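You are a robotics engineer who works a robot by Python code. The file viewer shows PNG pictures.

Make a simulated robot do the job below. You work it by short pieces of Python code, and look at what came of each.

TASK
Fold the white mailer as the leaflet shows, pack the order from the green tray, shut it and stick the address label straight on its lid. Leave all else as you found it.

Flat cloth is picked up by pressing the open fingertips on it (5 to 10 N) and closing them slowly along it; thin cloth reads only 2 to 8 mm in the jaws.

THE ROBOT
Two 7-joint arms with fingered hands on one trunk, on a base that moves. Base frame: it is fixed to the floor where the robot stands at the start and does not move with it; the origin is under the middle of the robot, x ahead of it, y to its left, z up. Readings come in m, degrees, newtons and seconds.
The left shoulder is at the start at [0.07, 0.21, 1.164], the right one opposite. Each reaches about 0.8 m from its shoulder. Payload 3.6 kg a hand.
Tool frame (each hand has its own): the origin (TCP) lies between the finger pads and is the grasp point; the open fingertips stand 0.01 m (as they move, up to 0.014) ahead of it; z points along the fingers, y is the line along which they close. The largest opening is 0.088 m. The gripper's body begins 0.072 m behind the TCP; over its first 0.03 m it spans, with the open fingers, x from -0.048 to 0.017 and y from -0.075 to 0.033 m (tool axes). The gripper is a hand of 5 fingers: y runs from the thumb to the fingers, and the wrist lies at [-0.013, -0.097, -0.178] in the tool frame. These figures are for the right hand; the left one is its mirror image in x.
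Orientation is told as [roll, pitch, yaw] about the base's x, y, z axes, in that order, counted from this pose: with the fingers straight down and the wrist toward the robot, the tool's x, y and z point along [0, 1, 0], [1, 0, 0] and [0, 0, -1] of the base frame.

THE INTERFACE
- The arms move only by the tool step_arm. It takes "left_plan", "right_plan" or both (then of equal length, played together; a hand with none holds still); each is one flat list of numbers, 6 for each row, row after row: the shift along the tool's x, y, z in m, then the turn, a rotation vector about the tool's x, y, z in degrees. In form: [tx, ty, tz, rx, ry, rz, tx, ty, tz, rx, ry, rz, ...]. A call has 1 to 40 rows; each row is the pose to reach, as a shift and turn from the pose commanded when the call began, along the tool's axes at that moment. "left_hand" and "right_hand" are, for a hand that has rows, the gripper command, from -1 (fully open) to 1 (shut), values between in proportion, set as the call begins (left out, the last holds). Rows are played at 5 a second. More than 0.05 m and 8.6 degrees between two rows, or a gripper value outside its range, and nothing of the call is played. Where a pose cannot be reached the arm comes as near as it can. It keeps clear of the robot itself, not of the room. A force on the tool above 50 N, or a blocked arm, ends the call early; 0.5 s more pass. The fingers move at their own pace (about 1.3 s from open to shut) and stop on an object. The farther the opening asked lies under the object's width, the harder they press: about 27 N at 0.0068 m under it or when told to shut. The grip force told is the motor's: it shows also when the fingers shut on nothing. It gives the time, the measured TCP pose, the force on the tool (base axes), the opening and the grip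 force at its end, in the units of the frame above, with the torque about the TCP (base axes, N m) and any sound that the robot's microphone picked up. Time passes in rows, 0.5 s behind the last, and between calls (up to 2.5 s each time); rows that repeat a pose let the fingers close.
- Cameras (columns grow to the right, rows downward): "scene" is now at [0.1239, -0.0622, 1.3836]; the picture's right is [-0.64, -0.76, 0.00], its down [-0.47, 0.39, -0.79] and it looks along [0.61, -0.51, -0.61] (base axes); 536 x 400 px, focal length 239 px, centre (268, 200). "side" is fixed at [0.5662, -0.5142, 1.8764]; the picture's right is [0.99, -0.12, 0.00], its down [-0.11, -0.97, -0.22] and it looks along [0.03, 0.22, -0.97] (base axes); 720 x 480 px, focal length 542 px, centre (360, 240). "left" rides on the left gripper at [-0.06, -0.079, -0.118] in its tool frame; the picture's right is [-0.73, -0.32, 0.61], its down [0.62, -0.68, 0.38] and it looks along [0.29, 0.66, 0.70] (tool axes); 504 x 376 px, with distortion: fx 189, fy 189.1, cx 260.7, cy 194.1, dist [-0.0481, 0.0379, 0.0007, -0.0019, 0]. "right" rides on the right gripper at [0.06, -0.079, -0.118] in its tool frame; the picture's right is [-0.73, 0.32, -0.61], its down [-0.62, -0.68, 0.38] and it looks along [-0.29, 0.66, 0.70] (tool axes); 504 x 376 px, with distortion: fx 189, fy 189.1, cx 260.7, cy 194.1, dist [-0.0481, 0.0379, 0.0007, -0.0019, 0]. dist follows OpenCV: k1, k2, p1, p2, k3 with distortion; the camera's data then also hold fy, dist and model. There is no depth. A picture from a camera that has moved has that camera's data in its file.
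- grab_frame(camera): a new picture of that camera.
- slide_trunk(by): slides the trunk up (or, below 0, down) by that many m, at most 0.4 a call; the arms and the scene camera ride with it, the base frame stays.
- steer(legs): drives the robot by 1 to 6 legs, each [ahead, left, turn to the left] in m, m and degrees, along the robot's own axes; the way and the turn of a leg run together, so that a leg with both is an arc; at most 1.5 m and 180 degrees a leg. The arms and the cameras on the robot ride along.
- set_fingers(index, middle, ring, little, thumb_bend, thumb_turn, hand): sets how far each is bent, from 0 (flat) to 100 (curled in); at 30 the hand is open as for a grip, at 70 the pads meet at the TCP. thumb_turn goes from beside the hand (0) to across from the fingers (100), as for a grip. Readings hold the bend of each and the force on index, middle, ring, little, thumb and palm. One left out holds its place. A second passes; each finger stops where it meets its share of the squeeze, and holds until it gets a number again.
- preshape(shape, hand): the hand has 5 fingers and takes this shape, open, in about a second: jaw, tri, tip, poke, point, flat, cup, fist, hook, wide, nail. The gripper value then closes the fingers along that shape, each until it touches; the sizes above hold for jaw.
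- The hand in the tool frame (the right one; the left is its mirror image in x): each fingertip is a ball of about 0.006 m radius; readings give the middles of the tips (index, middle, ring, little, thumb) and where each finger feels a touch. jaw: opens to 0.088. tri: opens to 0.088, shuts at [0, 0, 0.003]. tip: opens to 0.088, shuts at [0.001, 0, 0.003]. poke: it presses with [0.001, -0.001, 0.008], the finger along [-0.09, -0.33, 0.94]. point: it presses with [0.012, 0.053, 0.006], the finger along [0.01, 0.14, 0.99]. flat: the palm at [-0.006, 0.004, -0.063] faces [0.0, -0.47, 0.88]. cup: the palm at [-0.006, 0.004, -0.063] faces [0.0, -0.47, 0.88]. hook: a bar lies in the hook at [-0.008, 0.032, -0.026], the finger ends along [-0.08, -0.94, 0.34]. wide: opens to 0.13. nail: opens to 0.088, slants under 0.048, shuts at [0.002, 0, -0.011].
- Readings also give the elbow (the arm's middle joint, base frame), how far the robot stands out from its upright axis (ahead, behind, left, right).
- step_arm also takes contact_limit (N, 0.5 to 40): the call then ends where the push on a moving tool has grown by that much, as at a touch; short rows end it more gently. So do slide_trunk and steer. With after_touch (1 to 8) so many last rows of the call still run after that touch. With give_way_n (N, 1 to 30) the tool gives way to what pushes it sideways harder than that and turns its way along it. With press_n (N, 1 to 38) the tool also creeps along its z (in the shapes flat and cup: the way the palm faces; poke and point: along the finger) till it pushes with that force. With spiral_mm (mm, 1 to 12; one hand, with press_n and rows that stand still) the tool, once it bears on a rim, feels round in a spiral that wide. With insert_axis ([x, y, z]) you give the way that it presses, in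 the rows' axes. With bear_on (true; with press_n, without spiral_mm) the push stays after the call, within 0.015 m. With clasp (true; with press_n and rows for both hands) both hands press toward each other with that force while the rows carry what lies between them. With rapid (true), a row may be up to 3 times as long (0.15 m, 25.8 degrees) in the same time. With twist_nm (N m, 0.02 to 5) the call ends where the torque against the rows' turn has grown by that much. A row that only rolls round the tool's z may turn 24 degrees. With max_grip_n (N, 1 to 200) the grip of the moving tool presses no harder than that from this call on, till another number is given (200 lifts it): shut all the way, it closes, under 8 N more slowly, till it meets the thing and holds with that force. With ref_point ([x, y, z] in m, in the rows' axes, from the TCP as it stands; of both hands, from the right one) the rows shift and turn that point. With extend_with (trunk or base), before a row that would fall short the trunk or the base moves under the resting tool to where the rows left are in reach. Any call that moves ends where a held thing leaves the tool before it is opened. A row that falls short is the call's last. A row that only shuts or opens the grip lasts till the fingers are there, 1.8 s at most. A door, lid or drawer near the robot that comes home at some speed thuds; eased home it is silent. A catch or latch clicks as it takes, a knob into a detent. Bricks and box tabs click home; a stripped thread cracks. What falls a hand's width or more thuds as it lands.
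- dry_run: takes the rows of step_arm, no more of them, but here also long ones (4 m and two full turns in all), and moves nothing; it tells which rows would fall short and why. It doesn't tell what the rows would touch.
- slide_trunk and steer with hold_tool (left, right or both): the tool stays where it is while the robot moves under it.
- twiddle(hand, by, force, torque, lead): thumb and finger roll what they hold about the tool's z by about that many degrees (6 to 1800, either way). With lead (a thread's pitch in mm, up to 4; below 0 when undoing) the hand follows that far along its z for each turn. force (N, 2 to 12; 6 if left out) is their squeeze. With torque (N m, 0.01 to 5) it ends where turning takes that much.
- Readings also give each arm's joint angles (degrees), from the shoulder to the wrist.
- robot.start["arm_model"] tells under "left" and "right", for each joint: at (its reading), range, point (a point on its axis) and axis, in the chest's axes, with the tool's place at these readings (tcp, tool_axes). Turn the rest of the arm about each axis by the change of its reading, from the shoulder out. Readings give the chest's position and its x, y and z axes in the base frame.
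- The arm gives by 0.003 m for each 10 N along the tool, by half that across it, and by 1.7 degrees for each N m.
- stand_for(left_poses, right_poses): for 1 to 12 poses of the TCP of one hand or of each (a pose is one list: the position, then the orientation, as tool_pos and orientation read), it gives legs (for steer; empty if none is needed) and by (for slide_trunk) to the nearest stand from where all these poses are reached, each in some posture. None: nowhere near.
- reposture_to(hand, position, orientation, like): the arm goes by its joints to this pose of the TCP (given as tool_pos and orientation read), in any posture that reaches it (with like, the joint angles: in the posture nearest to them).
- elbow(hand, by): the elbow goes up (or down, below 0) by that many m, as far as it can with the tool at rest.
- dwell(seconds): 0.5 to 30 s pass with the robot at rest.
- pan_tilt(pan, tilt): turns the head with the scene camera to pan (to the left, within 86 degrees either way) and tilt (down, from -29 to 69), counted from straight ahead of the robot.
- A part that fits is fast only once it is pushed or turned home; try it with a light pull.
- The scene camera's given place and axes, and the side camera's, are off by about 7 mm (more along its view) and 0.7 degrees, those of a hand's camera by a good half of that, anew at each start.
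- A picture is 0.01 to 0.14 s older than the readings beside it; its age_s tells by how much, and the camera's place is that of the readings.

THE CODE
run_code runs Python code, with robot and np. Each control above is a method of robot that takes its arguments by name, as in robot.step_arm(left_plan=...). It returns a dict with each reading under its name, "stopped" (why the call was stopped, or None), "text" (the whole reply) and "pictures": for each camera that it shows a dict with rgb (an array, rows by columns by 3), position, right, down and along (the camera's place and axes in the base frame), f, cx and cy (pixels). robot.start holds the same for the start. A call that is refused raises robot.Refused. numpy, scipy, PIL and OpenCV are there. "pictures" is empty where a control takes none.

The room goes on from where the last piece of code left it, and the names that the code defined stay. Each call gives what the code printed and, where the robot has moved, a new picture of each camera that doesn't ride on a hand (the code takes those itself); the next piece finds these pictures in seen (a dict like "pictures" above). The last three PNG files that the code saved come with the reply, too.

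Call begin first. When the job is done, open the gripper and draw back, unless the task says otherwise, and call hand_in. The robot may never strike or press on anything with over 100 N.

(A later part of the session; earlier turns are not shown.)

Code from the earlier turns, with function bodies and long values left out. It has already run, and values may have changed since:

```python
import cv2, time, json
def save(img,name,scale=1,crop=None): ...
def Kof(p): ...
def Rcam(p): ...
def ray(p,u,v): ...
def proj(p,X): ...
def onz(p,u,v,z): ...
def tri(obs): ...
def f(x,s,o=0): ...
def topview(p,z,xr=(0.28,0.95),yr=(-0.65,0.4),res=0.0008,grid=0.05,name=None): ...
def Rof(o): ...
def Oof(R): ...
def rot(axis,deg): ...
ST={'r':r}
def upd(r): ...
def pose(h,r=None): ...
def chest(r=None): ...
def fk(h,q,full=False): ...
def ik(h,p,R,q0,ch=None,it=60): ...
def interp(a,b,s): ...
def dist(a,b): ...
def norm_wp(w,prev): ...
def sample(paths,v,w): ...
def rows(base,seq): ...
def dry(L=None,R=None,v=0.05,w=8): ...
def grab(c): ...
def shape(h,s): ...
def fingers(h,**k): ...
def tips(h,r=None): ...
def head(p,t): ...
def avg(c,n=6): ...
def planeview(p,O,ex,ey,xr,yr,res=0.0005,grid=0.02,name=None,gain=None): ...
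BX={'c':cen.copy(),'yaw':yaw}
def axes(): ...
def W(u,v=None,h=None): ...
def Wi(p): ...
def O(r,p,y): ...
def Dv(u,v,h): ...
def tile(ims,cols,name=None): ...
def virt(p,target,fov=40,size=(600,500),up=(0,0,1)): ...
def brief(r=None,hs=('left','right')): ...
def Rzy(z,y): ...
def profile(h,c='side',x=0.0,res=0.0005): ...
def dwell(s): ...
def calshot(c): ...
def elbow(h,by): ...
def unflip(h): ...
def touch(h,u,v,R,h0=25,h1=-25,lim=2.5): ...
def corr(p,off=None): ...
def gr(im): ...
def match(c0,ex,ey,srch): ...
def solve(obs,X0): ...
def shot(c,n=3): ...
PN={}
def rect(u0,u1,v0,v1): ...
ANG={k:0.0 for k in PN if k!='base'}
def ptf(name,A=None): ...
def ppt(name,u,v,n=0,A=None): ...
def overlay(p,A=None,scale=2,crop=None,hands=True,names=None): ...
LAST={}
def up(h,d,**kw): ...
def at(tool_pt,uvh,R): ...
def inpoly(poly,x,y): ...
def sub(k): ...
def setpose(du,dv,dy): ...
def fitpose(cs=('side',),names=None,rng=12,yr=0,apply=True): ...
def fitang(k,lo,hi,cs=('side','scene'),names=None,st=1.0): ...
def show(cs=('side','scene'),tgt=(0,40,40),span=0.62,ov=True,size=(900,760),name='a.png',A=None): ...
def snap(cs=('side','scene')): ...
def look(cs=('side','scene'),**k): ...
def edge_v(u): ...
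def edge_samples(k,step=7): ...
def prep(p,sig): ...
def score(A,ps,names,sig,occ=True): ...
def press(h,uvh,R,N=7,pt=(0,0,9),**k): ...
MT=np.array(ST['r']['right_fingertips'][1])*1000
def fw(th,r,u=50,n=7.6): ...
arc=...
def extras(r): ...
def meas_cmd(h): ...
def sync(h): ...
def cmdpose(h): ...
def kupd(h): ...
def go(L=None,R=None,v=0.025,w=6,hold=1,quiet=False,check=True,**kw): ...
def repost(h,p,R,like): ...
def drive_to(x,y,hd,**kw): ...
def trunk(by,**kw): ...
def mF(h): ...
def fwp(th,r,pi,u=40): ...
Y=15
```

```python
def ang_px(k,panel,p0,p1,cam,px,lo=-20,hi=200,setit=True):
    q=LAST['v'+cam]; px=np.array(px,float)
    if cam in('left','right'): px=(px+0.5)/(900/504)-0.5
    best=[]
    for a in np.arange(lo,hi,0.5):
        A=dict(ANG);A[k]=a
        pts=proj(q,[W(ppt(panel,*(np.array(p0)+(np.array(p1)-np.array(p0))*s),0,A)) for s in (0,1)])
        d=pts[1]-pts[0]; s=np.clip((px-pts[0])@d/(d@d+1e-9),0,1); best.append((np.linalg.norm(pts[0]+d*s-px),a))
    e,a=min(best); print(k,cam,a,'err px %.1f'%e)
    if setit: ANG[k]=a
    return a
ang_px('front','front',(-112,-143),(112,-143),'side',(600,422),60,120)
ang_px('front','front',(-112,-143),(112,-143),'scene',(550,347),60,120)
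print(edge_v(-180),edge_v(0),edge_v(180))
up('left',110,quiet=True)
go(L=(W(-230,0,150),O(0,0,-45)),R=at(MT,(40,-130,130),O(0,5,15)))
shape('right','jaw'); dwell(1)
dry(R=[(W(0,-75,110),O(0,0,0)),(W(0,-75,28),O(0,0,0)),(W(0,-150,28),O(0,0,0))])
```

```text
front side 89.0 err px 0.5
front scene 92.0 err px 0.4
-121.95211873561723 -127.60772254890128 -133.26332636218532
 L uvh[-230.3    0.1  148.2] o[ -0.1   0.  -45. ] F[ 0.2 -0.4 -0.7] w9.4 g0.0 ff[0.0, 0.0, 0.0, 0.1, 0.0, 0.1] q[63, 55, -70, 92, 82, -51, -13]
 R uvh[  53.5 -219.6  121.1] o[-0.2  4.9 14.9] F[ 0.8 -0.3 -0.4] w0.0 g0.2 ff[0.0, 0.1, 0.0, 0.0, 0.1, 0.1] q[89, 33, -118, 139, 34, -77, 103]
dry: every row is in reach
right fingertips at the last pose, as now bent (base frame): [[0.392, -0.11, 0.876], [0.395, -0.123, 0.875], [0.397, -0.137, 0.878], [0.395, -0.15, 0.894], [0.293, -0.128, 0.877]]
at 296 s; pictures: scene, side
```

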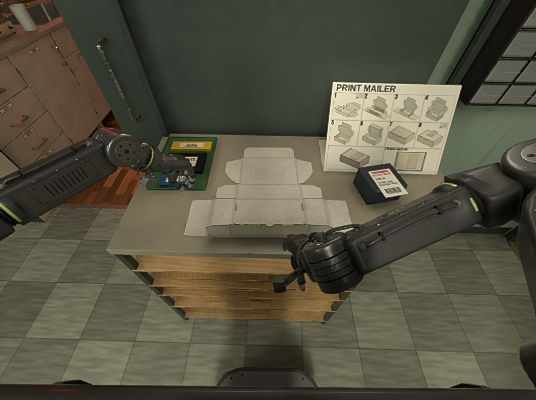

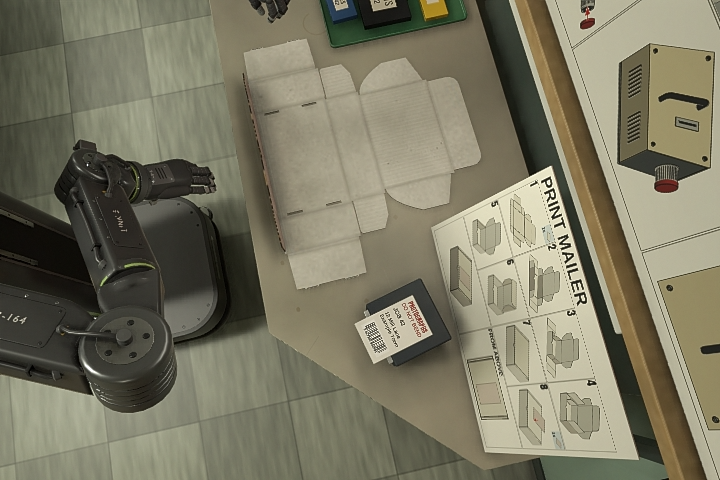

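```python
ANG['front']=90
def grip(h,val,N=None,rowsn=1,**k):
    if N: k['max_grip_n']=N
    return go(**{h[0].upper():(None,None),h+'_hand':val},hold=rowsn,check=False,**k)
go(R=[(W(15,-75,110),O(0,0,0))],right_hand=-0.2,quiet=True)
go(R=(W(15,-74.7,42),O(0,0,0)),v=0.015,hold=2)
grip('right',1,N=8,rowsn=8)
def moved(h,du,dv,dy,dh=0):
    p,R=cmdpose(h); Rz=rot([0,0,1],dy+1e-9); c=BX['c']
    return (c+Rz@(p-c)+Dv(du,dv,dh),Rz@R)
go(R=moved('right',0,-76,-1.8),v=0.008,hold=2); setpose(0,-76,-1.8)
grip('right',-0.2,rowsn=4,quiet=True); up('right',75,quiet=True)
snap(); fitpose(rng=8,yr=3,names=[k for k in PN if k not in sub('front')]); show()
print(edge_v(-180),edge_v(0),edge_v(180))
```

```text
R uvh[ 15.3 -75.   40.8] o[0.  0.  0.2] F[-0.4  0.1  0.3] w53.5 g0.1 ff[0.0, 0.1, 0.0, 0.0, 0.0, 0.0] q[80, 19, -118, 101, 32, -66, 106]
 R uvh[ 15.4 -74.7  41. ] o[ 0.  -0.1  0.2] F[-0.4  0.4  0.1] w0.0 g8.2 ff[5.1, 0.5, 2.0, 0.4, 8.1, 0.1] q[80, 19, -118, 101, 32, -66, 106]
 R uvh[  13.3 -152.3   43.7] o[-0.2 -0.1 -1.7] F[ 0.2  0.2 -0.4] w0.0 g7.9 ff[5.7, 0.5, 1.9, 0.1, 7.9, 0.0] q[82, 17, -123, 115, 29, -78, 120]
pose shift [ 7.9  0.6 -5.5] score 249.2
-69.79429121370376 -52.384073788453534 -34.9738563632033
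at 310 s; pictures: scene, side, a.png
```

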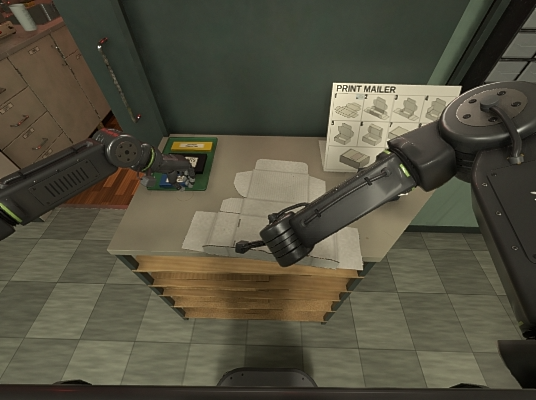

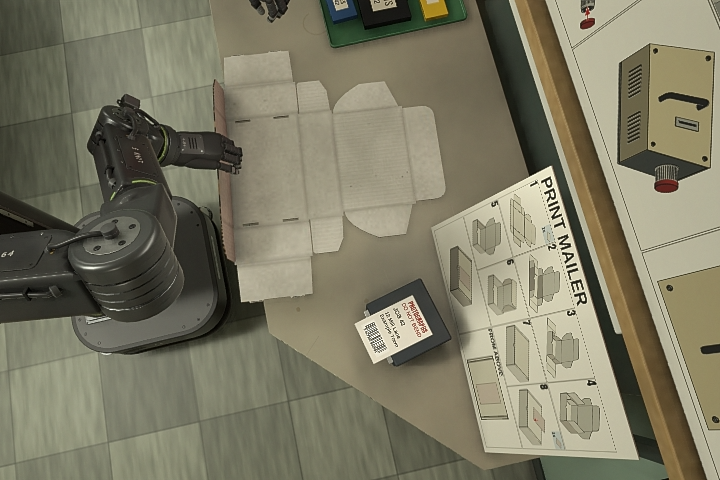

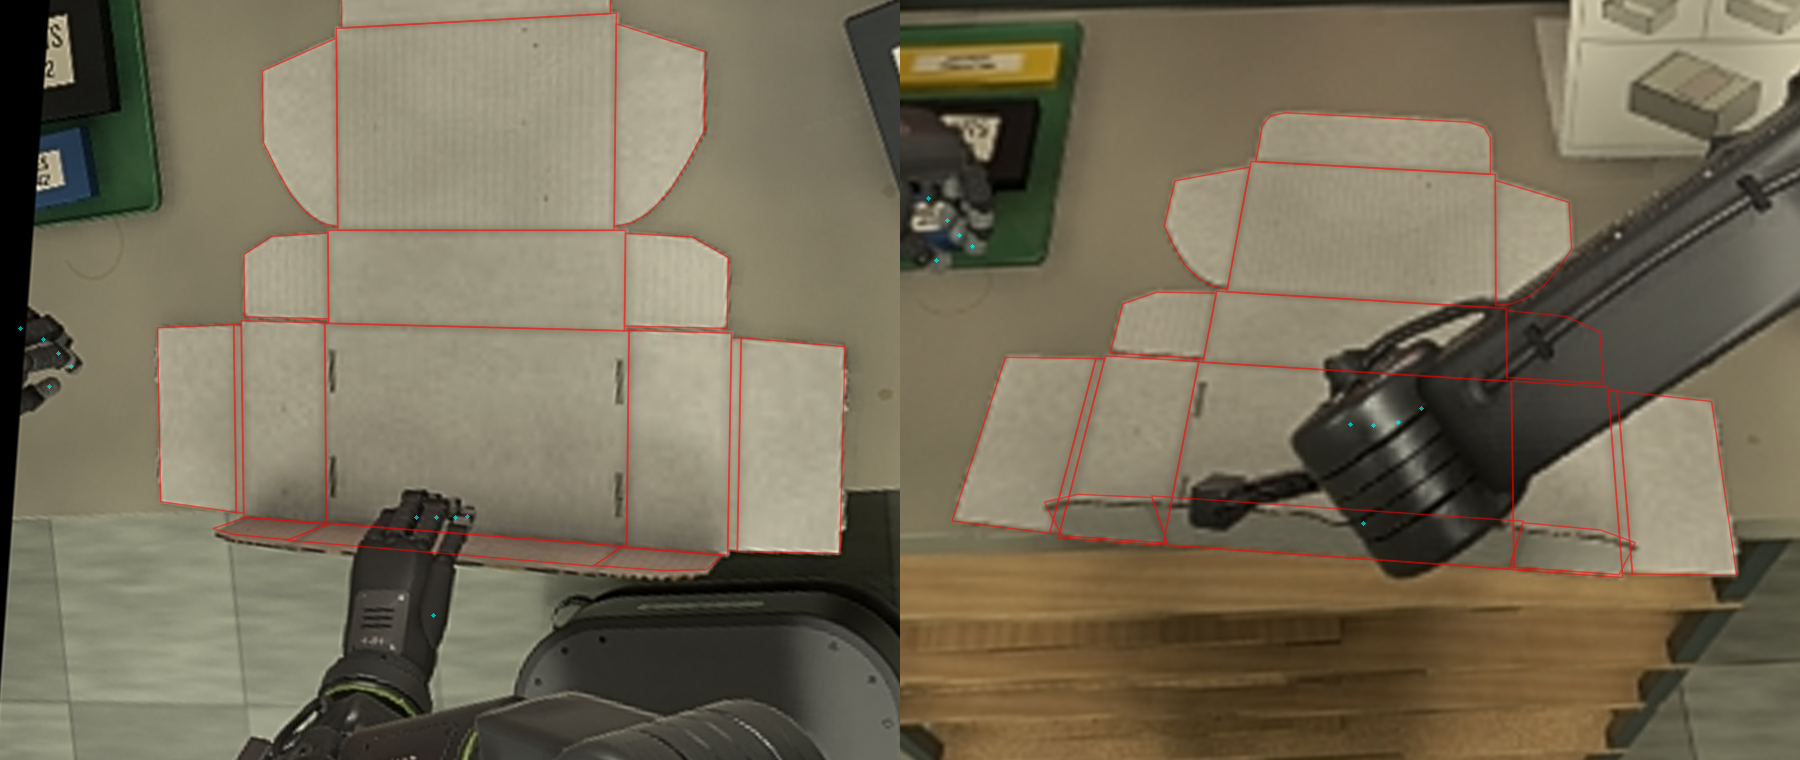

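```python
TIPS={'jaw_open':[[5,49,2],[-9,50,3],[-23,50,0],[-36,48,-16],[0,-50,1]],
'jaw_shut':[[5,6,3],[-9,6,3],[-23,6,0],[-36,8,-10],[0,-7,3]],
'flat':[[9.9,81.2,-20],[-9.6,89.1,-16.2],[-27,81.9,-20.3],[-45.8,61.7,-27.8],[33.9,47.8,-40.2]],
'poke':[[1.4,0.4,3.6],[-6.6,-2.2,-35],[-21,-6,-41.5],[-31.7,-6.4,-47],[8.6,1.8,-32]],
'point':[[12,53,0],[-7.7,-7.6,-43],[-20.7,-9,-47],[-32,-9,-50],[16,28,-22]]}
def mir(h,x): return np.array(x,float)*([-1,1,1] if h=='left' else [1,1,1])
def cur_tips(h): return mir(h,np.array(ST['r'][h+'_fingertips'])*1000)
MCP=np.array([[10,22,-63],[-7,25,-63],[-21,22,-63],[-36,17,-65.]]); L1=[38,42,38,30]; L2=[35.5,37.5,35.5,28.5]
def capsules(tp):
    tp=np.array(tp,float); C=[]
    for i,nm in enumerate(['index','middle','ring','little']):
        d=tp[i]-MCP[i]; D=np.linalg.norm(d); l1,l2=L1[i],L2[i]*(1 if D>55 else 0.92); e=d/D; n=np.array([0,e[2],-e[1]]); n/=np.linalg.norm(n)
        a=(l1*l1-l2*l2+D*D)/(2*D); pip=MCP[i]+e*min(a,l1)+n*np.sqrt(max(l1*l1-a*a,0))
        C+=[(nm,tp[i],pip,6.5),(nm,pip,MCP[i],8),('palm',MCP[i],np.array([-13+(MCP[i][0]+13)*0.6,-35,-100]),11)]
    cm=np.array([3,-26,-78.]); d=tp[4]-cm; D=np.linalg.norm(d); e=d/D; n=np.array([0,-e[2],e[1]]); n/=np.linalg.norm(n); l1,l2=41,43
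    a=(l1*l1-l2*l2+D*D)/(2*D); mp=cm+e*min(a,l1)+n*np.sqrt(max(l1*l1-a*a,0))
    C+=[('thumb',tp[4],(tp[4]+mp)/2,7.5),('thumb',(tp[4]+mp)/2,mp,9),('thumb',mp,cm,12),('wrist',np.array([-13,-52,-120.]),np.array([-13,-97,-178.]),30),('wrist',np.array([-13,-97,-178.]),np.array([-13,-97,-178.]),50),('cam',np.array([62,-85,-124.]),np.array([62,-85,-124.]),19),('cam',np.array([62,-85,-124.]),np.array([10,-70,-145.]),9)]
    return C
def spheres(h,ps,tp,elb=None):
    p,R=ps; S=[];N=[]
    for nm,a,b,r in capsules(tp):
        for s in np.linspace(0,1,max(1,int(np.linalg.norm(b-a)/(r*0.7))+2)): S.append(np.r_[Wi(p+R@mir(h,a+(b-a)*s)/1000),r]);N.append(nm)
    if elb is not None:
        a=p+R@mir(h,[-13,-97,-178])/1000
        for s in np.linspace(0,1,12): S.append(np.r_[Wi(a+(elb-a)*s),40]);N.append('forearm')
    return np.array(S),np.array(N)
def poly_dist(poly,Xl):
    poly=np.array(poly,float); d=np.full(len(Xl),1e9); pos=np.ones(len(Xl),bool); neg=pos.copy()
    for i in range(len(poly)):
        a,b=poly[i],poly[(i+1)%len(poly)]; t=b-a; w=Xl[:,:2]-a; s=np.clip(w@t/(t@t),0,1); d=np.minimum(d,np.linalg.norm(w-s[:,None]*t,axis=1)); c=t[0]*w[:,1]-t[1]*w[:,0]; pos&=c>=0; neg&=c<=0
    d[pos|neg]=0; return d
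OBS={'tray':([(0.57,0.135),(0.88,0.165),(0.86,0.385),(0.55,0.35)],0.885),'disp':([(0.705,-0.365),(0.585,-0.40),(0.53,-0.45),(0.57,-0.55),(0.745,-0.50)],0.95),'leaflet':([(0.72,-0.26),(0.77,-0.70),(0.96,-0.70),(0.92,-0.24)],1.12),'table':([(0.325,0.36),(0.40,-0.44),(0.72,-0.72),(1.0,-0.72),(0.90,0.39)],0.85)}
def clear(h,ps,tp,A=None,elb=None,lim=12,skip=()):
    S,N=spheres(h,ps,tp,elb); out={}
    for k in PN:
        R,t=ptf(k,A); Xl=(S[:,:3]-t)@R; d=np.hypot(poly_dist(PN[k][3],Xl),Xl[:,2])-S[:,3]-1.4
        for nm in set(N[d<lim]): out[(str(nm),k)]=d[N==nm].min()
    Xw=(BX['c']+S[:,:3]@axes().T/1000)*1000
    for k,(poly,z) in OBS.items():
        d=np.hypot(poly_dist(np.array(poly)*1000,Xw),np.maximum(Xw[:,2]-z*1000,0))-S[:,3]
        for nm in set(N[d<lim]): out[(str(nm),k)]=d[N==nm].min()
    return {k:v for k,v in out.items() if k[0] not in skip and k[1] not in skip}
def fmt(c): return ' '.join('%s-%s:%.0f'%(a,b,v) for (a,b),v in sorted(c.items(),key=lambda x:x[1]))
def check(h,seq,tp,As=None,lim=10,skip=(),q0=None,ch=None):
    tp=TIPS[tp] if isinstance(tp,str) else tp
    q=q0 or ST['r'][h+'_joint angles']
    for i,ps in enumerate(seq):
        q,ep,er,mg,pts=ik(h,ps[0],ps[1],q,ch)
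        A=As[i] if isinstance(As,list) else As
        print('  %d %s ik %.0fmm m%.0f q%s | %s'%(i,h[0],ep*1000,mg,np.round(q).astype(int).tolist(),fmt(clear(h,ps,tp,A,pts[3],lim,skip))))
def handgap(pl,tl,pr,tr):
    a,na=spheres('left',pl,TIPS[tl] if isinstance(tl,str) else tl); b,nb=spheres('right',pr,TIPS[tr] if isinstance(tr,str) else tr)
    D=np.linalg.norm(a[:,None,:3]-b[None,:,:3],axis=2)-a[:,None,3]-b[None,:,3]; i,j=np.unravel_index(D.argmin(),D.shape); return round(D.min()),str(na[i]),str(nb[j])
def AA(**k): A=dict(ANG); A.update(k); return A
def tilted(phi):
    A=AA(back=phi); R=rot([-1,0,0],phi+1e-9); hp=np.array([0,74.7,0]); A['_R']=R; A['_t']=hp-R@hp; return A
ang_px('front','front',(-112,-143),(112,-143),'side',(480,562),60,120)
def Ob(r,p,y,ax=None,deg=0): 
    R=O(r,p,y); return R if ax is None else rot(axes()@np.array(ax,float),deg)@R
for R in (O(0,0,-80),Ob(0,0,-85,(-1,0,0),10)):
    print('L'); check('left',[at((0,0,9),(10,108,3),R)]*3,'jaw_shut',[tilted(a) for a in (50,55,60)],lim=25,skip=('back','table'))
Y=25
def bw(phi,r,pi,u=30): return at(MT,ppt('base',u,74.7-r,-7.6,tilted(phi)),O(0,pi,Y))
sq=[(0,140,-28),(10,138,-28),(20,130,-28),(35,128,-25),(55,128,-20)]
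check('right',[bw(*s) for s in sq],'flat',[tilted(s[0]) for s in sq],q0=[37,37,-112,104,-49,-65,112])
```

```text
front side 86.5 err px 0.2
L
  0 l ik 9mm m2 q[65, -12, -67, 4, 100, -60, -88] | cam-front:2 ring-lid:8 little-lid:13 forearm-front:15 middle-lid:18 forearm-efL:20 index-base:22 thumb-base:24
  1 l ik 9mm m2 q[65, -12, -66, 4, 99, -60, -88] | cam-front:-3 forearm-front:7 ring-lid:8 forearm-efL:12 little-lid:13 wrist-front:15 middle-lid:18 wrist-efL:21 cam-base:22 index-base:22 thumb-base:24
  2 l ik 9mm m2 q[65, -12, -65, 4, 98, -60, -88] | cam-front:-7 forearm-front:-2 wrist-front:0 forearm-efL:6 ring-lid:8 wrist-efL:8 cam-base:10 little-lid:13 middle-lid:18 index-base:22 thumb-base:24
L
  0 l ik 46mm m5 q[65, -11, -72, 7, 104, -70, -84] | ring-lid:4 little-lid:6 middle-lid:17 cam-front:18 index-base:23 forearm-front:25
  1 l ik 46mm m5 q[65, -11, -72, 7, 104, -70, -84] | ring-lid:4 little-lid:6 cam-front:8 forearm-front:16 middle-lid:17 forearm-efL:20 index-base:23
  2 l ik 46mm m5 q[65, -11, -72, 7, 104, -70, -84] | cam-front:2 ring-lid:4 little-lid:6 forearm-front:10 forearm-efL:15 middle-lid:17 index-base:23
  0 r ik 0mm m26 q[14, 36, -84, 104, -54, -55, 98] | middle-base:-2 middle-front:-2 ring-base:-2 ring-front:-2 little-base:3 little-front:3 index-base:3 index-front:3
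  1 r ik 0mm m29 q[8, 37, -75, 109, -52, -52, 89] | middle-base:-1 middle-front:-1 ring-base:-1 ring-front:0 index-base:4 index-front:4 little-base:4 little-front:4
  2 r ik 0mm m31 q[5, 37, -68, 113, -48, -50, 82] | ring-base:-0 middle-base:-0 middle-front:2 ring-front:3 index-base:6 index-front:6 little-base:6 little-front:7
  3 r ik 0mm m24 q[5, 38, -63, 120, -35, -53, 70] | ring-base:-1 middle-base:-0 middle-front:7 ring-front:7 little-base:7 index-base:9
  4 r ik 0mm m18 q[10, 37, -57, 126, -16, -60, 56] | ring-base:-1 middle-base:-0 little-base:8
at 310 s; pictures: none, as the robot has not moved
```

```python
def stand(d,du=0,hd=5.5,z=1.25):
    Rz=rot([0,0,1],hd); c=BX['c']-Rz@np.array([d,du,0]); return (np.array([c[0],c[1],z]),Rz)
SEED=[[60,40,-75,95,70,-45,0],[40,40,-80,100,-20,-50,70],[80,20,-110,100,30,-60,100]]
def ikbest(h,ps,ch,seeds=SEED):
    best=None
    for s in seeds:
        q,ep,er,mg,pts=ik(h,ps[0],ps[1],s,ch,it=40)
        m=min(mg,q[3]-25) if ep<0.001 and er<0.5 else -ep*1000-er
        if best is None or m>best[0]: best=(m,q,pts[3])
    return best
def minc(c): return min(c.values()) if c else 99
def Ot(yaw,pitch,roll=0):
    # roll about the horizontal heading of the hand; >0 leans the wrist to the hand's right
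    R=O(0,pitch,yaw); f=rot([0,0,1],BX['yaw']+yaw)@[1,0,0]; return rot(f,roll+1e-9)@R
t0=time.time()
for d,z in ((0.40,1.25),(0.44,1.2)):
  ch=stand(d,0,5.5,z); res=[]
  for sh,pt in (('poke',(0,0,9)),):
    for yw in (-60,-75,-90):
      for pi in (-35,-20,0):
        for ro in (0,-15,-30,-40):
            ps=at(mir('left',pt),(-30,112,3),Ot(yw,pi,ro)); m,q,el=ikbest('left',ps,ch,SEED[:1])
            if m<3: continue
            ph=max([a for a in range(40,100,5) if all(minc(clear('left',ps,TIPS[sh],tilted(b),el,20,skip=('index',)))>6 for b in (a-10,a))]+[0])
            res.append((ph,round(m),sh,yw,pi,ro,np.round(q).astype(int).tolist()))
  res.sort(reverse=True); print(d,z); [print('  ',x) for x in res[:8]]
  for Y in (30,45,60):
      print('   paddle',Y,[round(ikbest('right',bw(*s),ch,SEED[1:2])[0]) for s in [(-8,145,-28),(0,140,-28),(35,128,-25),(70,128,-20)]])
print(time.time()-t0)
```

```text
0.4 1.25
   (65, 12, 'poke', -90, 0, -15, [64, 13, -84, 49, 113, -69, -67])
   (60, 6, 'poke', -75, 0, -30, [63, 8, -80, 33, 119, -75, -59])
   (55, 25, 'poke', -90, 0, 0, [60, 23, -80, 71, 97, -56, -60])
   (55, 21, 'poke', -75, 0, -15, [60, 20, -79, 62, 103, -60, -48])
   (55, 19, 'poke', -60, 0, -30, [57, 19, -73, 54, 109, -62, -39])
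   (55, 13, 'poke', -75, -20, -30, [51, 17, -63, 46, 120, -68, -63])
   (55, 10, 'poke', -90, -20, -15, [55, 17, -69, 45, 121, -71, -80])
   (50, 26, 'poke', -75, -20, -15, [47, 25, -62, 64, 112, -55, -64])
   paddle 30 [28, 27, 10, 3]
   paddle 45 [32, 27, 10, 5]
   paddle 60 [34, 30, 15, 12]
0.44 1.2
   (55, 4, 'poke', -90, 0, -15, [72, 7, -86, 34, 119, -77, -72])
   (50, 19, 'poke', -90, 0, 0, [67, 20, -80, 63, 103, -62, -63])
   (50, 15, 'poke', -75, 0, -15, [67, 16, -79, 52, 109, -66, -51])
   (50, 13, 'poke', -60, 0, -30, [65, 15, -74, 44, 114, -68, -41])
   (45, 27, 'poke', -75, 0, 0, [65, 24, -79, 73, 92, -54, -42])
   (45, 25, 'poke', -60, 0, -15, [64, 23, -76, 66, 98, -56, -30])
   (45, 21, 'poke', -75, -20, -15, [54, 22, -62, 58, 113, -60, -62])
   (45, 17, 'poke', -90, -20, 0, [57, 21, -65, 57, 115, -64, -82])
   paddle 30 [22, 18, 4, 1]
   paddle 45 [23, 19, 5, 5]
   paddle 60 [27, 23, 12, 13]
19.884648323059082
at 310 s; pictures: none, as the robot has not moved
```

```python
go(R=[(W(60,-70,150),O(0,0,15)),(W(260,-100,130),O(0,0,50))],quiet=True)
ch=stand(0.40); drive_to(ch[0][0],ch[0][1],5.5); brief()
trunk(1.25-ST['r']['chest position'][2])
shape('left','poke'); shape('right','flat'); dwell(0.5)
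RL=Ot(-90,0,-15)
check('left',[at((0,0,9),(-30,112,z),RL) for z in (80,3)],cur_tips('left'),[ANG,tilted(62)],lim=25)
dry(L=[at((0,0,9),(-30,112,80),RL),at((0,0,9),(-30,112,3),RL)])
Y=55
pre=[at(MT,(200,-130,60),O(0,-10,Y)),at(MT,(120,-120,-20),O(0,-28,Y)),at(MT,(30,-100,-20),O(0,-28,Y))]
sq=[(0,140,-28),(10,140,-28),(20,130,-28),(35,128,-25),(60,128,-20)]
check('right',pre+[bw(*s,u=10) for s in sq],'flat',[ANG]*3+[tilted(s[0]) for s in sq])
dry(R=pre+[bw(*s,u=10) for s in sq])
```

```text
None [0.0201, -0.1541, 5.2] [0.0232, -0.1584, 1.2763]
 L uvh[-239.8  150.1  147.9] o[ -0.1   0.  -39.5] F[-0.2 -0.3  0.1] w9.4 g0.1 ff[0.1, 0.1, 0.0, 0.1, 0.0, 0.0] q[63, 55, -70, 92, 83, -52, -13]
 R uvh[259.1 -10.7 130.6] o[ 0.2  0.1 47.9] F[-0.2  1.   0.2] w53.5 g0.0 ff[0.1, 0.1, 0.0, 0.1, 0.0, 0.0] q[110, 89, -137, 134, 65, -34, 9]
chest [0.0222, -0.1582, 1.251]
  0 l ik 0mm m12 q[74, 20, -90, 63, 119, -69, -58] | 
  1 l ik 0mm m13 q[66, 14, -88, 50, 116, -68, -67] | index-back:1 index-table:4 cam-front:12 cam-efL:12 forearm-efL:15 middle-back:19 ring-back:20 ring-lid:20 middle-table:22 ring-table:23 middle-lid:23 index-lid:24
dry: every row is in reach
left fingertips at the last pose, as now bent (base frame): [[0.529, -0.086, 0.86], [0.549, -0.083, 0.897], [0.564, -0.08, 0.901], [0.575, -0.078, 0.903], [0.536, -0.084, 0.895]]
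  0 r ik 0mm m0 q[79, 109, -147, 140, 2, -3, 29] | 
  1 r ik 0mm m31 q[19, 67, -104, 113, 80, 37, -48] | 
  2 r ik 0mm m30 q[10, 55, -88, 114, 102, 29, -74] | 
  3 r ik 0mm m29 q[14, 52, -85, 115, 115, 26, -84] | little-front:-6 little-base:-6 ring-base:-5 ring-front:-5 middle-base:-3 middle-front:-3 little-table:3 ring-table:4 palm-front:6 index-base:6 index-front:6 palm-base:6
  4 r ik 0mm m23 q[18, 55, -88, 121, 122, 28, -89] | little-base:-4 little-front:-4 ring-base:-3 ring-front:-3 middle-base:-2 middle-front:-2 palm-base:8 palm-front:8 index-base:8 index-front:8
  5 r ik 0mm m20 q[25, 56, -93, 124, 128, 30, -90] | ring-base:-4 little-base:-2 little-front:-2 ring-front:-1 middle-base:-0 middle-front:-0 palm-front:1 palm-base:1 index-base:7 index-front:7
  6 r ik 0mm m13 q[44, 58, -107, 131, 141, 36, -94] | little-base:-7 ring-base:-6 middle-base:-0 little-front:0 ring-front:1 palm-front:3 palm-base:3 middle-front:3
  7 r ik 0mm m6 q[77, 54, -129, 136, 158, 40, -89] | ring-base:-7 little-base:-7 middle-base:-0 little-front:2 ring-front:5 middle-front:9
dry: every row is in reach
right fingertips at the last pose, as now bent (base frame): [[0.401, -0.127, 0.954], [0.421, -0.129, 0.958], [0.433, -0.146, 0.96], [0.435, -0.175, 0.961], [0.359, -0.144, 0.964]]
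at 320 s; pictures: scene, side
```

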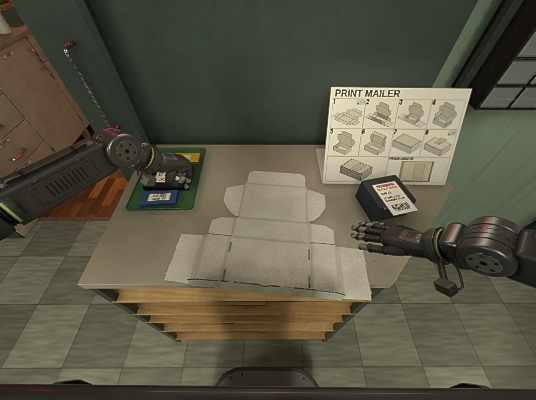

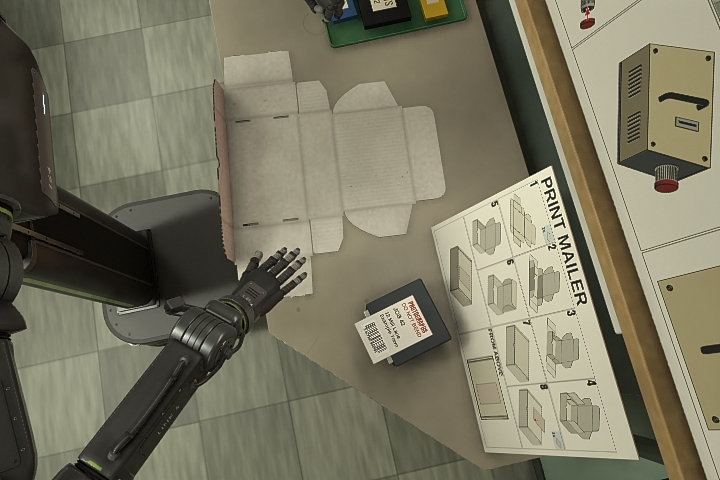

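```python
def press(h,uvh,R,N=7,pt=(0,0,9),above=14,**k):
    K=h[0].upper(); u,v,z=uvh; pt=np.array(pt,float)
    go(**{K:at(pt,(u,v,z+above),R)},hold=2,quiet=True,**k)
    go(**{K:at(pt,(u,v,z-8),R)},v=0.003,contact_limit=2.5,quiet=True)
    for i in range(5):
        dwell(0.5); F=mF(h)[2]
        if abs(F-N)<0.2*N: break
        up(h,-np.clip((N-F)*0.33,-3,3),quiet=True,check=False)
    brief(hs=[h]); print('  press',mF(h))
go(L=at((0,0,9),(-30,112,80),RL),quiet=True)
press('left',(-30,112,3),RL,N=15)
Y=45
pre=[at(MT,(170,-120,90),O(0,-5,Y)),at(MT,(150,-140,10),O(0,-20,Y)),at(MT,(80,-125,-20),O(0,-28,Y)),at(MT,(10,-100,-20),O(0,-28,Y))]
go(R=pre)
go(R=at(MT,(10,-69,-14),O(0,-28,Y)),v=0.008); print(Wi(tips('right')))
look(tgt=(0,20,20),span=0.55)
```

```text
STOPPED (9 rows): stopped in row 7 (left hand): the force on the tool changed by as much as was asked; the commanded pose now li
  OFF left [0.0051 0.1733]
 L uvh[-31.6 113.    9.7] o[-15.1   0.1 -90. ] F[-4.3 -2.3 16. ] w0.2 g0.0 ff[15.9, 0.1, 0.1, 0.0, 0.0, 0.0] q[63, 14, -81, 50, 110, -70, -66]
  press [-2.67 -2.5  15.59]
Traceback (most recent call last):
  File "code38", line 15, in <module>
    go(R=pre)
    ~~^^^^^^^
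  File "code29", line 26, in go
    if 'every row is in reach' not in d['text']: raise RuntimeError('dry run (%d rows): '%n+d['text'].split('\n')[0]+' | '+(d['text'].split('\n')[1] if 'fall short' in d['text'].split('\n')[1] else ''))
                                                 ^^^^^^^^^^^^^^^^^^^^^^^^^^^^^^^^^^^^^^^^^^^^^^^^^^^^^^^^^^^^^^^^^^^^^^^^^^^^^^^^^^^^^^^^^^^^^^^^^^^^^^^^^^^^^^^^^^^^^^^^^^^^^^^^^^^^^^^^^^^^^^^^^^^^^^^^^
RuntimeError: dry run (21 rows): right hand would fall short: row 3, 4, 5, 6, 7, 8, 9, 10, 11, 12 (row 3: joint 4 at its end (1 is at the shoulder); short by 0.005 m and 0.0 degrees; another posture of the arm reaches the last pose; with extend_with the robot looks for a place from which the rows are in reach) |
at 333 s; pictures: scene, side
```

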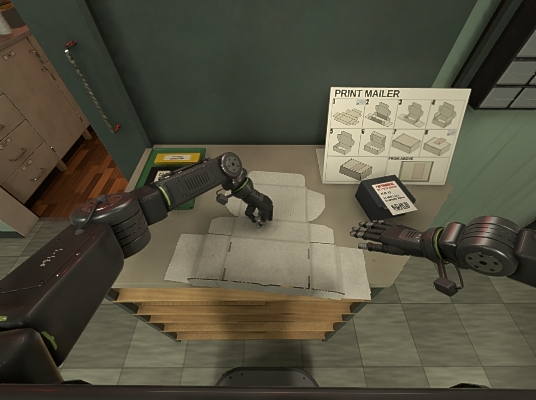

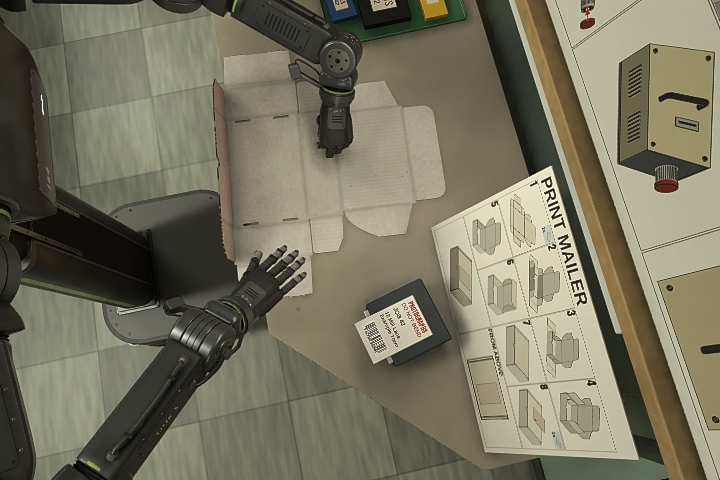

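```python
def dense(h,wps,v=0.015,w=6): return sample({h:wps},v,w)[h]
def pathclear(h,wps,tp=None,A=None,lim=10,skip=()):
    tp=cur_tips(h) if tp is None else (TIPS[tp] if isinstance(tp,str) else tp); out={}
    for ps in dense(h,wps):
        for k,v in clear(h,ps,tp,A,None,lim,skip).items(): out[k]=min(out.get(k,99),v)
    print(' path',h,fmt(out)); return minc(out)
pre=[at(MT,(240,-20,70),O(0,-12,55)),at(MT,(240,-115,25),O(0,-22,55)),at(MT,(200,-115,-25),O(0,-28,50)),at(MT,(10,-100,-25),O(0,-28,Y))]
if pathclear('right',pre)>8:
    go(R=pre)
    go(R=at(MT,(10,-69,-14),O(0,-28,Y)),v=0.008); print(Wi(tips('right')))
look(tgt=(0,20,20),span=0.55)
```

```text
path right 
 R uvh[  55.5 -158.2  -79.9] o[ -0.2 -28.   45.1] F[ 1.1  0.5 -0.2] w0.0 g0.1 ff[0.0, 0.1, 0.0, 0.1, 0.0, 0.0] q[-42, 16, -23, 114, 63, -11, -71]
 R uvh[  55.  -126.7  -69.4] o[ -0.2 -28.   45.1] F[0.3 0.3 0.3] w0.0 g0.0 ff[0.1, 0.1, 0.0, 0.0, 0.0, 0.0] q[-40, 13, -19, 115, 55, -18, -64]
[[   3.6003  -89.2826  -13.8153]
 [  11.5654  -70.7805  -18.4024]
 [  30.8803  -62.9652  -13.4918]
 [  58.2864  -65.9151  -12.0526]
 [  13.8227 -134.0248  -12.3591]]
at 341 s; pictures: scene, side, a.png
```

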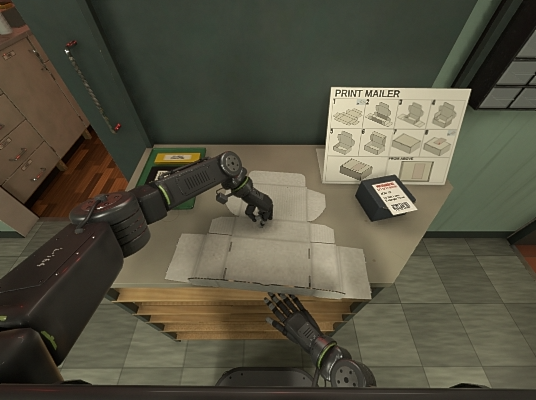

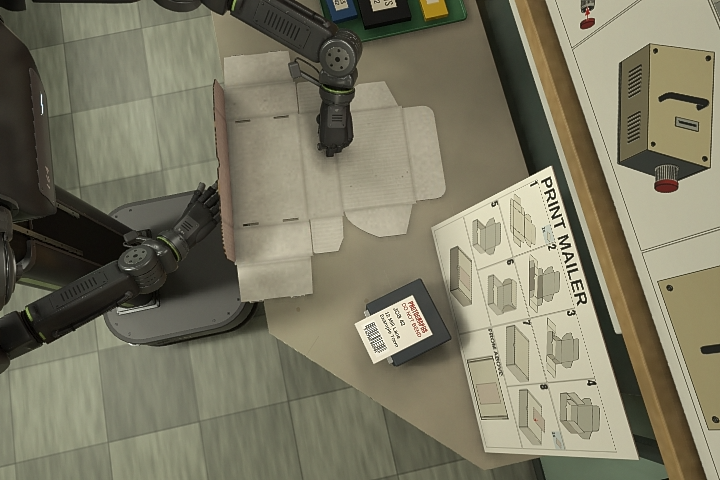

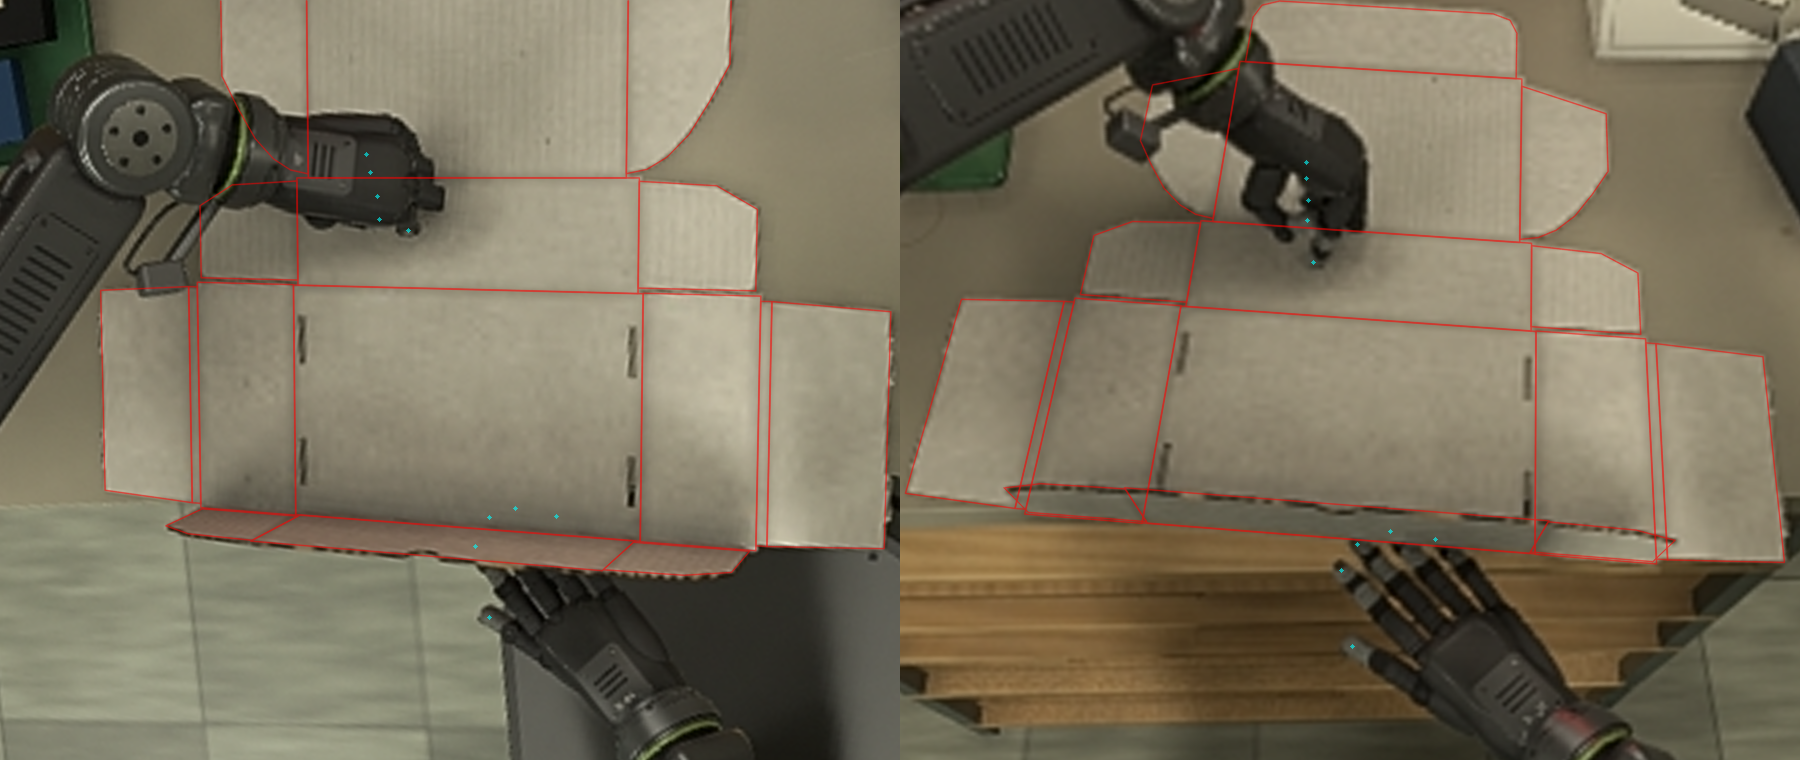

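```python
RT=np.array(ST['r']['right_fingertips'][2])*1000
def bw(phi,r,pi,u=30,Y=45): return at(RT,ppt('base',u,74.7-r,-7.6,tilted(phi)),O(0,pi,Y))
dry(R=[bw(*s) for s in [(0,138,-28),(8,138,-28),(20,128,-28),(35,125,-28),(50,125,-26),(62,125,-24)]])
go(R=[bw(*s) for s in [(0,138,-28),(8,138,-28),(20,128,-28)]],v=0.006,hold=5); print(mF('right'),mF('left'))
go(R=[bw(*s) for s in [(28,126,-28),(35,125,-28)]],v=0.006,hold=5); print(mF('right'),mF('left'))
look(tgt=(0,20,40),span=0.6,A=tilted(35))
```

```text
dry: every row is in reach
right fingertips at the last pose, as now bent (base frame): [[0.401, -0.121, 0.957], [0.42, -0.129, 0.952], [0.429, -0.147, 0.958], [0.427, -0.175, 0.96], [0.358, -0.132, 0.961]]
 R uvh[  54.2 -110.4  -20.2] o[ -0.2 -27.9  45.1] F[-0.6 -0.9 -1.9] w0.0 g0.0 ff[0.1, 0.0, 2.1, 0.1, 0.0, 0.0] q[-40, 11, -17, 125, 40, -27, -48]
[-0.39 -1.42 -1.79] [-3.39  0.84 19.96]
 R uvh[ 52.9 -95.5   9.8] o[  0.2 -28.   45. ] F[ 0.1 -1.2 -0.8] w0.0 g0.1 ff[0.1, 0.0, 2.5, 0.1, 0.1, 0.0] q[-38, 12, -17, 130, 34, -32, -39]
[ 0.08 -1.54 -1.56] [-3.66  0.73 20.07]
at 348 s; pictures: scene, side, a.png
```

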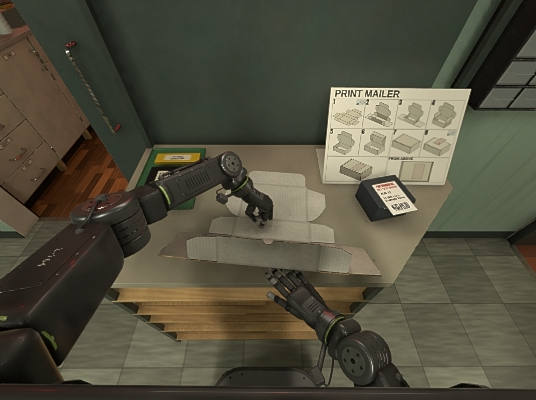

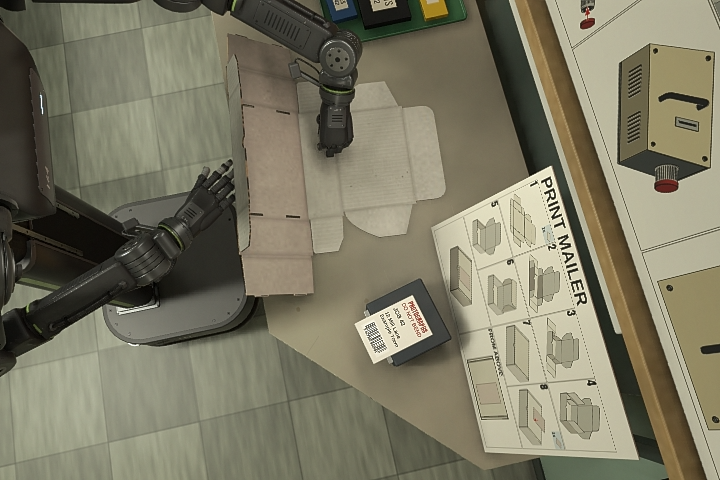

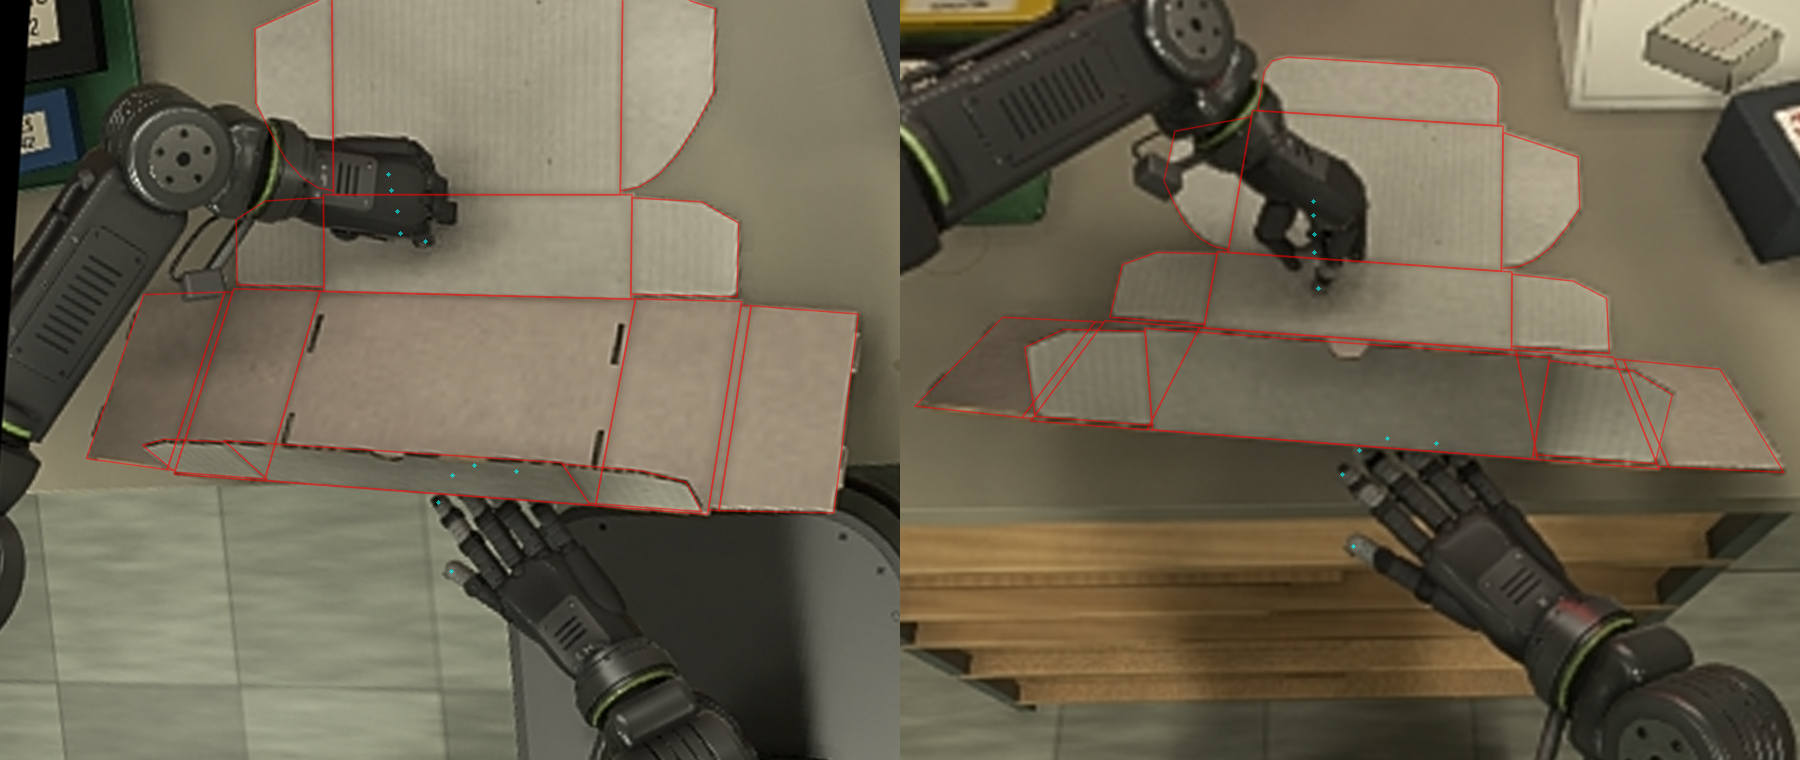

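```python
for a in (60,63,66): print(a,fmt(clear('left',pose('left'),cur_tips('left'),tilted(a),np.array(ST['r']['left_elbow']),20,skip=('index',))))
go(R=[bw(*s) for s in [(43,125,-27),(50,125,-26),(57,125,-25),(64,125,-24)]],v=0.006,hold=5); print(mF('right'),mF('left'))
look(tgt=(0,20,40),span=0.6,A=tilted(64),name='b.png')
go(R=[bw(*s) for s in [(50,125,-26),(35,125,-28),(20,128,-28),(10,135,-28)]],v=0.008,hold=5); print(mF('right'),mF('left'))
snap()
sc=[(score(tilted(a),[LAST['side'],LAST['scene']],list(PN),0.9),a) for a in np.arange(10,50,1.)]; phi=max(sc)[1]; print(phi)
show(tgt=(0,20,40),span=0.6,A=tilted(phi))
```

```text
60 forearm-efL:13 cam-front:16 cam-efL:16 middle-back:18 ring-back:19 ring-lid:19
63 forearm-efL:8 cam-front:10 cam-efL:10 middle-back:18 ring-back:19 ring-lid:19
66 forearm-efL:5 cam-efL:5 cam-front:5 middle-back:18 ring-back:19 ring-lid:19
 R uvh[ 54.9 -52.4  57.9] o[ -0.  -23.9  45.3] F[ 0.5 -2.5  0. ] w0.0 g0.1 ff[0.1, 0.0, 1.5, 0.0, 0.1, 0.1] q[-26, 12, -17, 137, 25, -50, -23]
[ 0.36 -1.37 -1.58] [-3.51  0.41 20.02]
 R uvh[  54.1 -124.1  -37.7] o[ -0.  -28.3  44.9] F[ 0.1 -0.1 -0.7] w0.0 g0.0 ff[0.0, 0.0, 0.0, 0.0, 0.1, 0.0] q[-38, 21, -24, 122, 29, -16, -32]
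[-0.21 -0.02 -0.05] [-2.73  0.57 19.43]
36.0
at 357 s; pictures: scene, side, b.png, a.png
```

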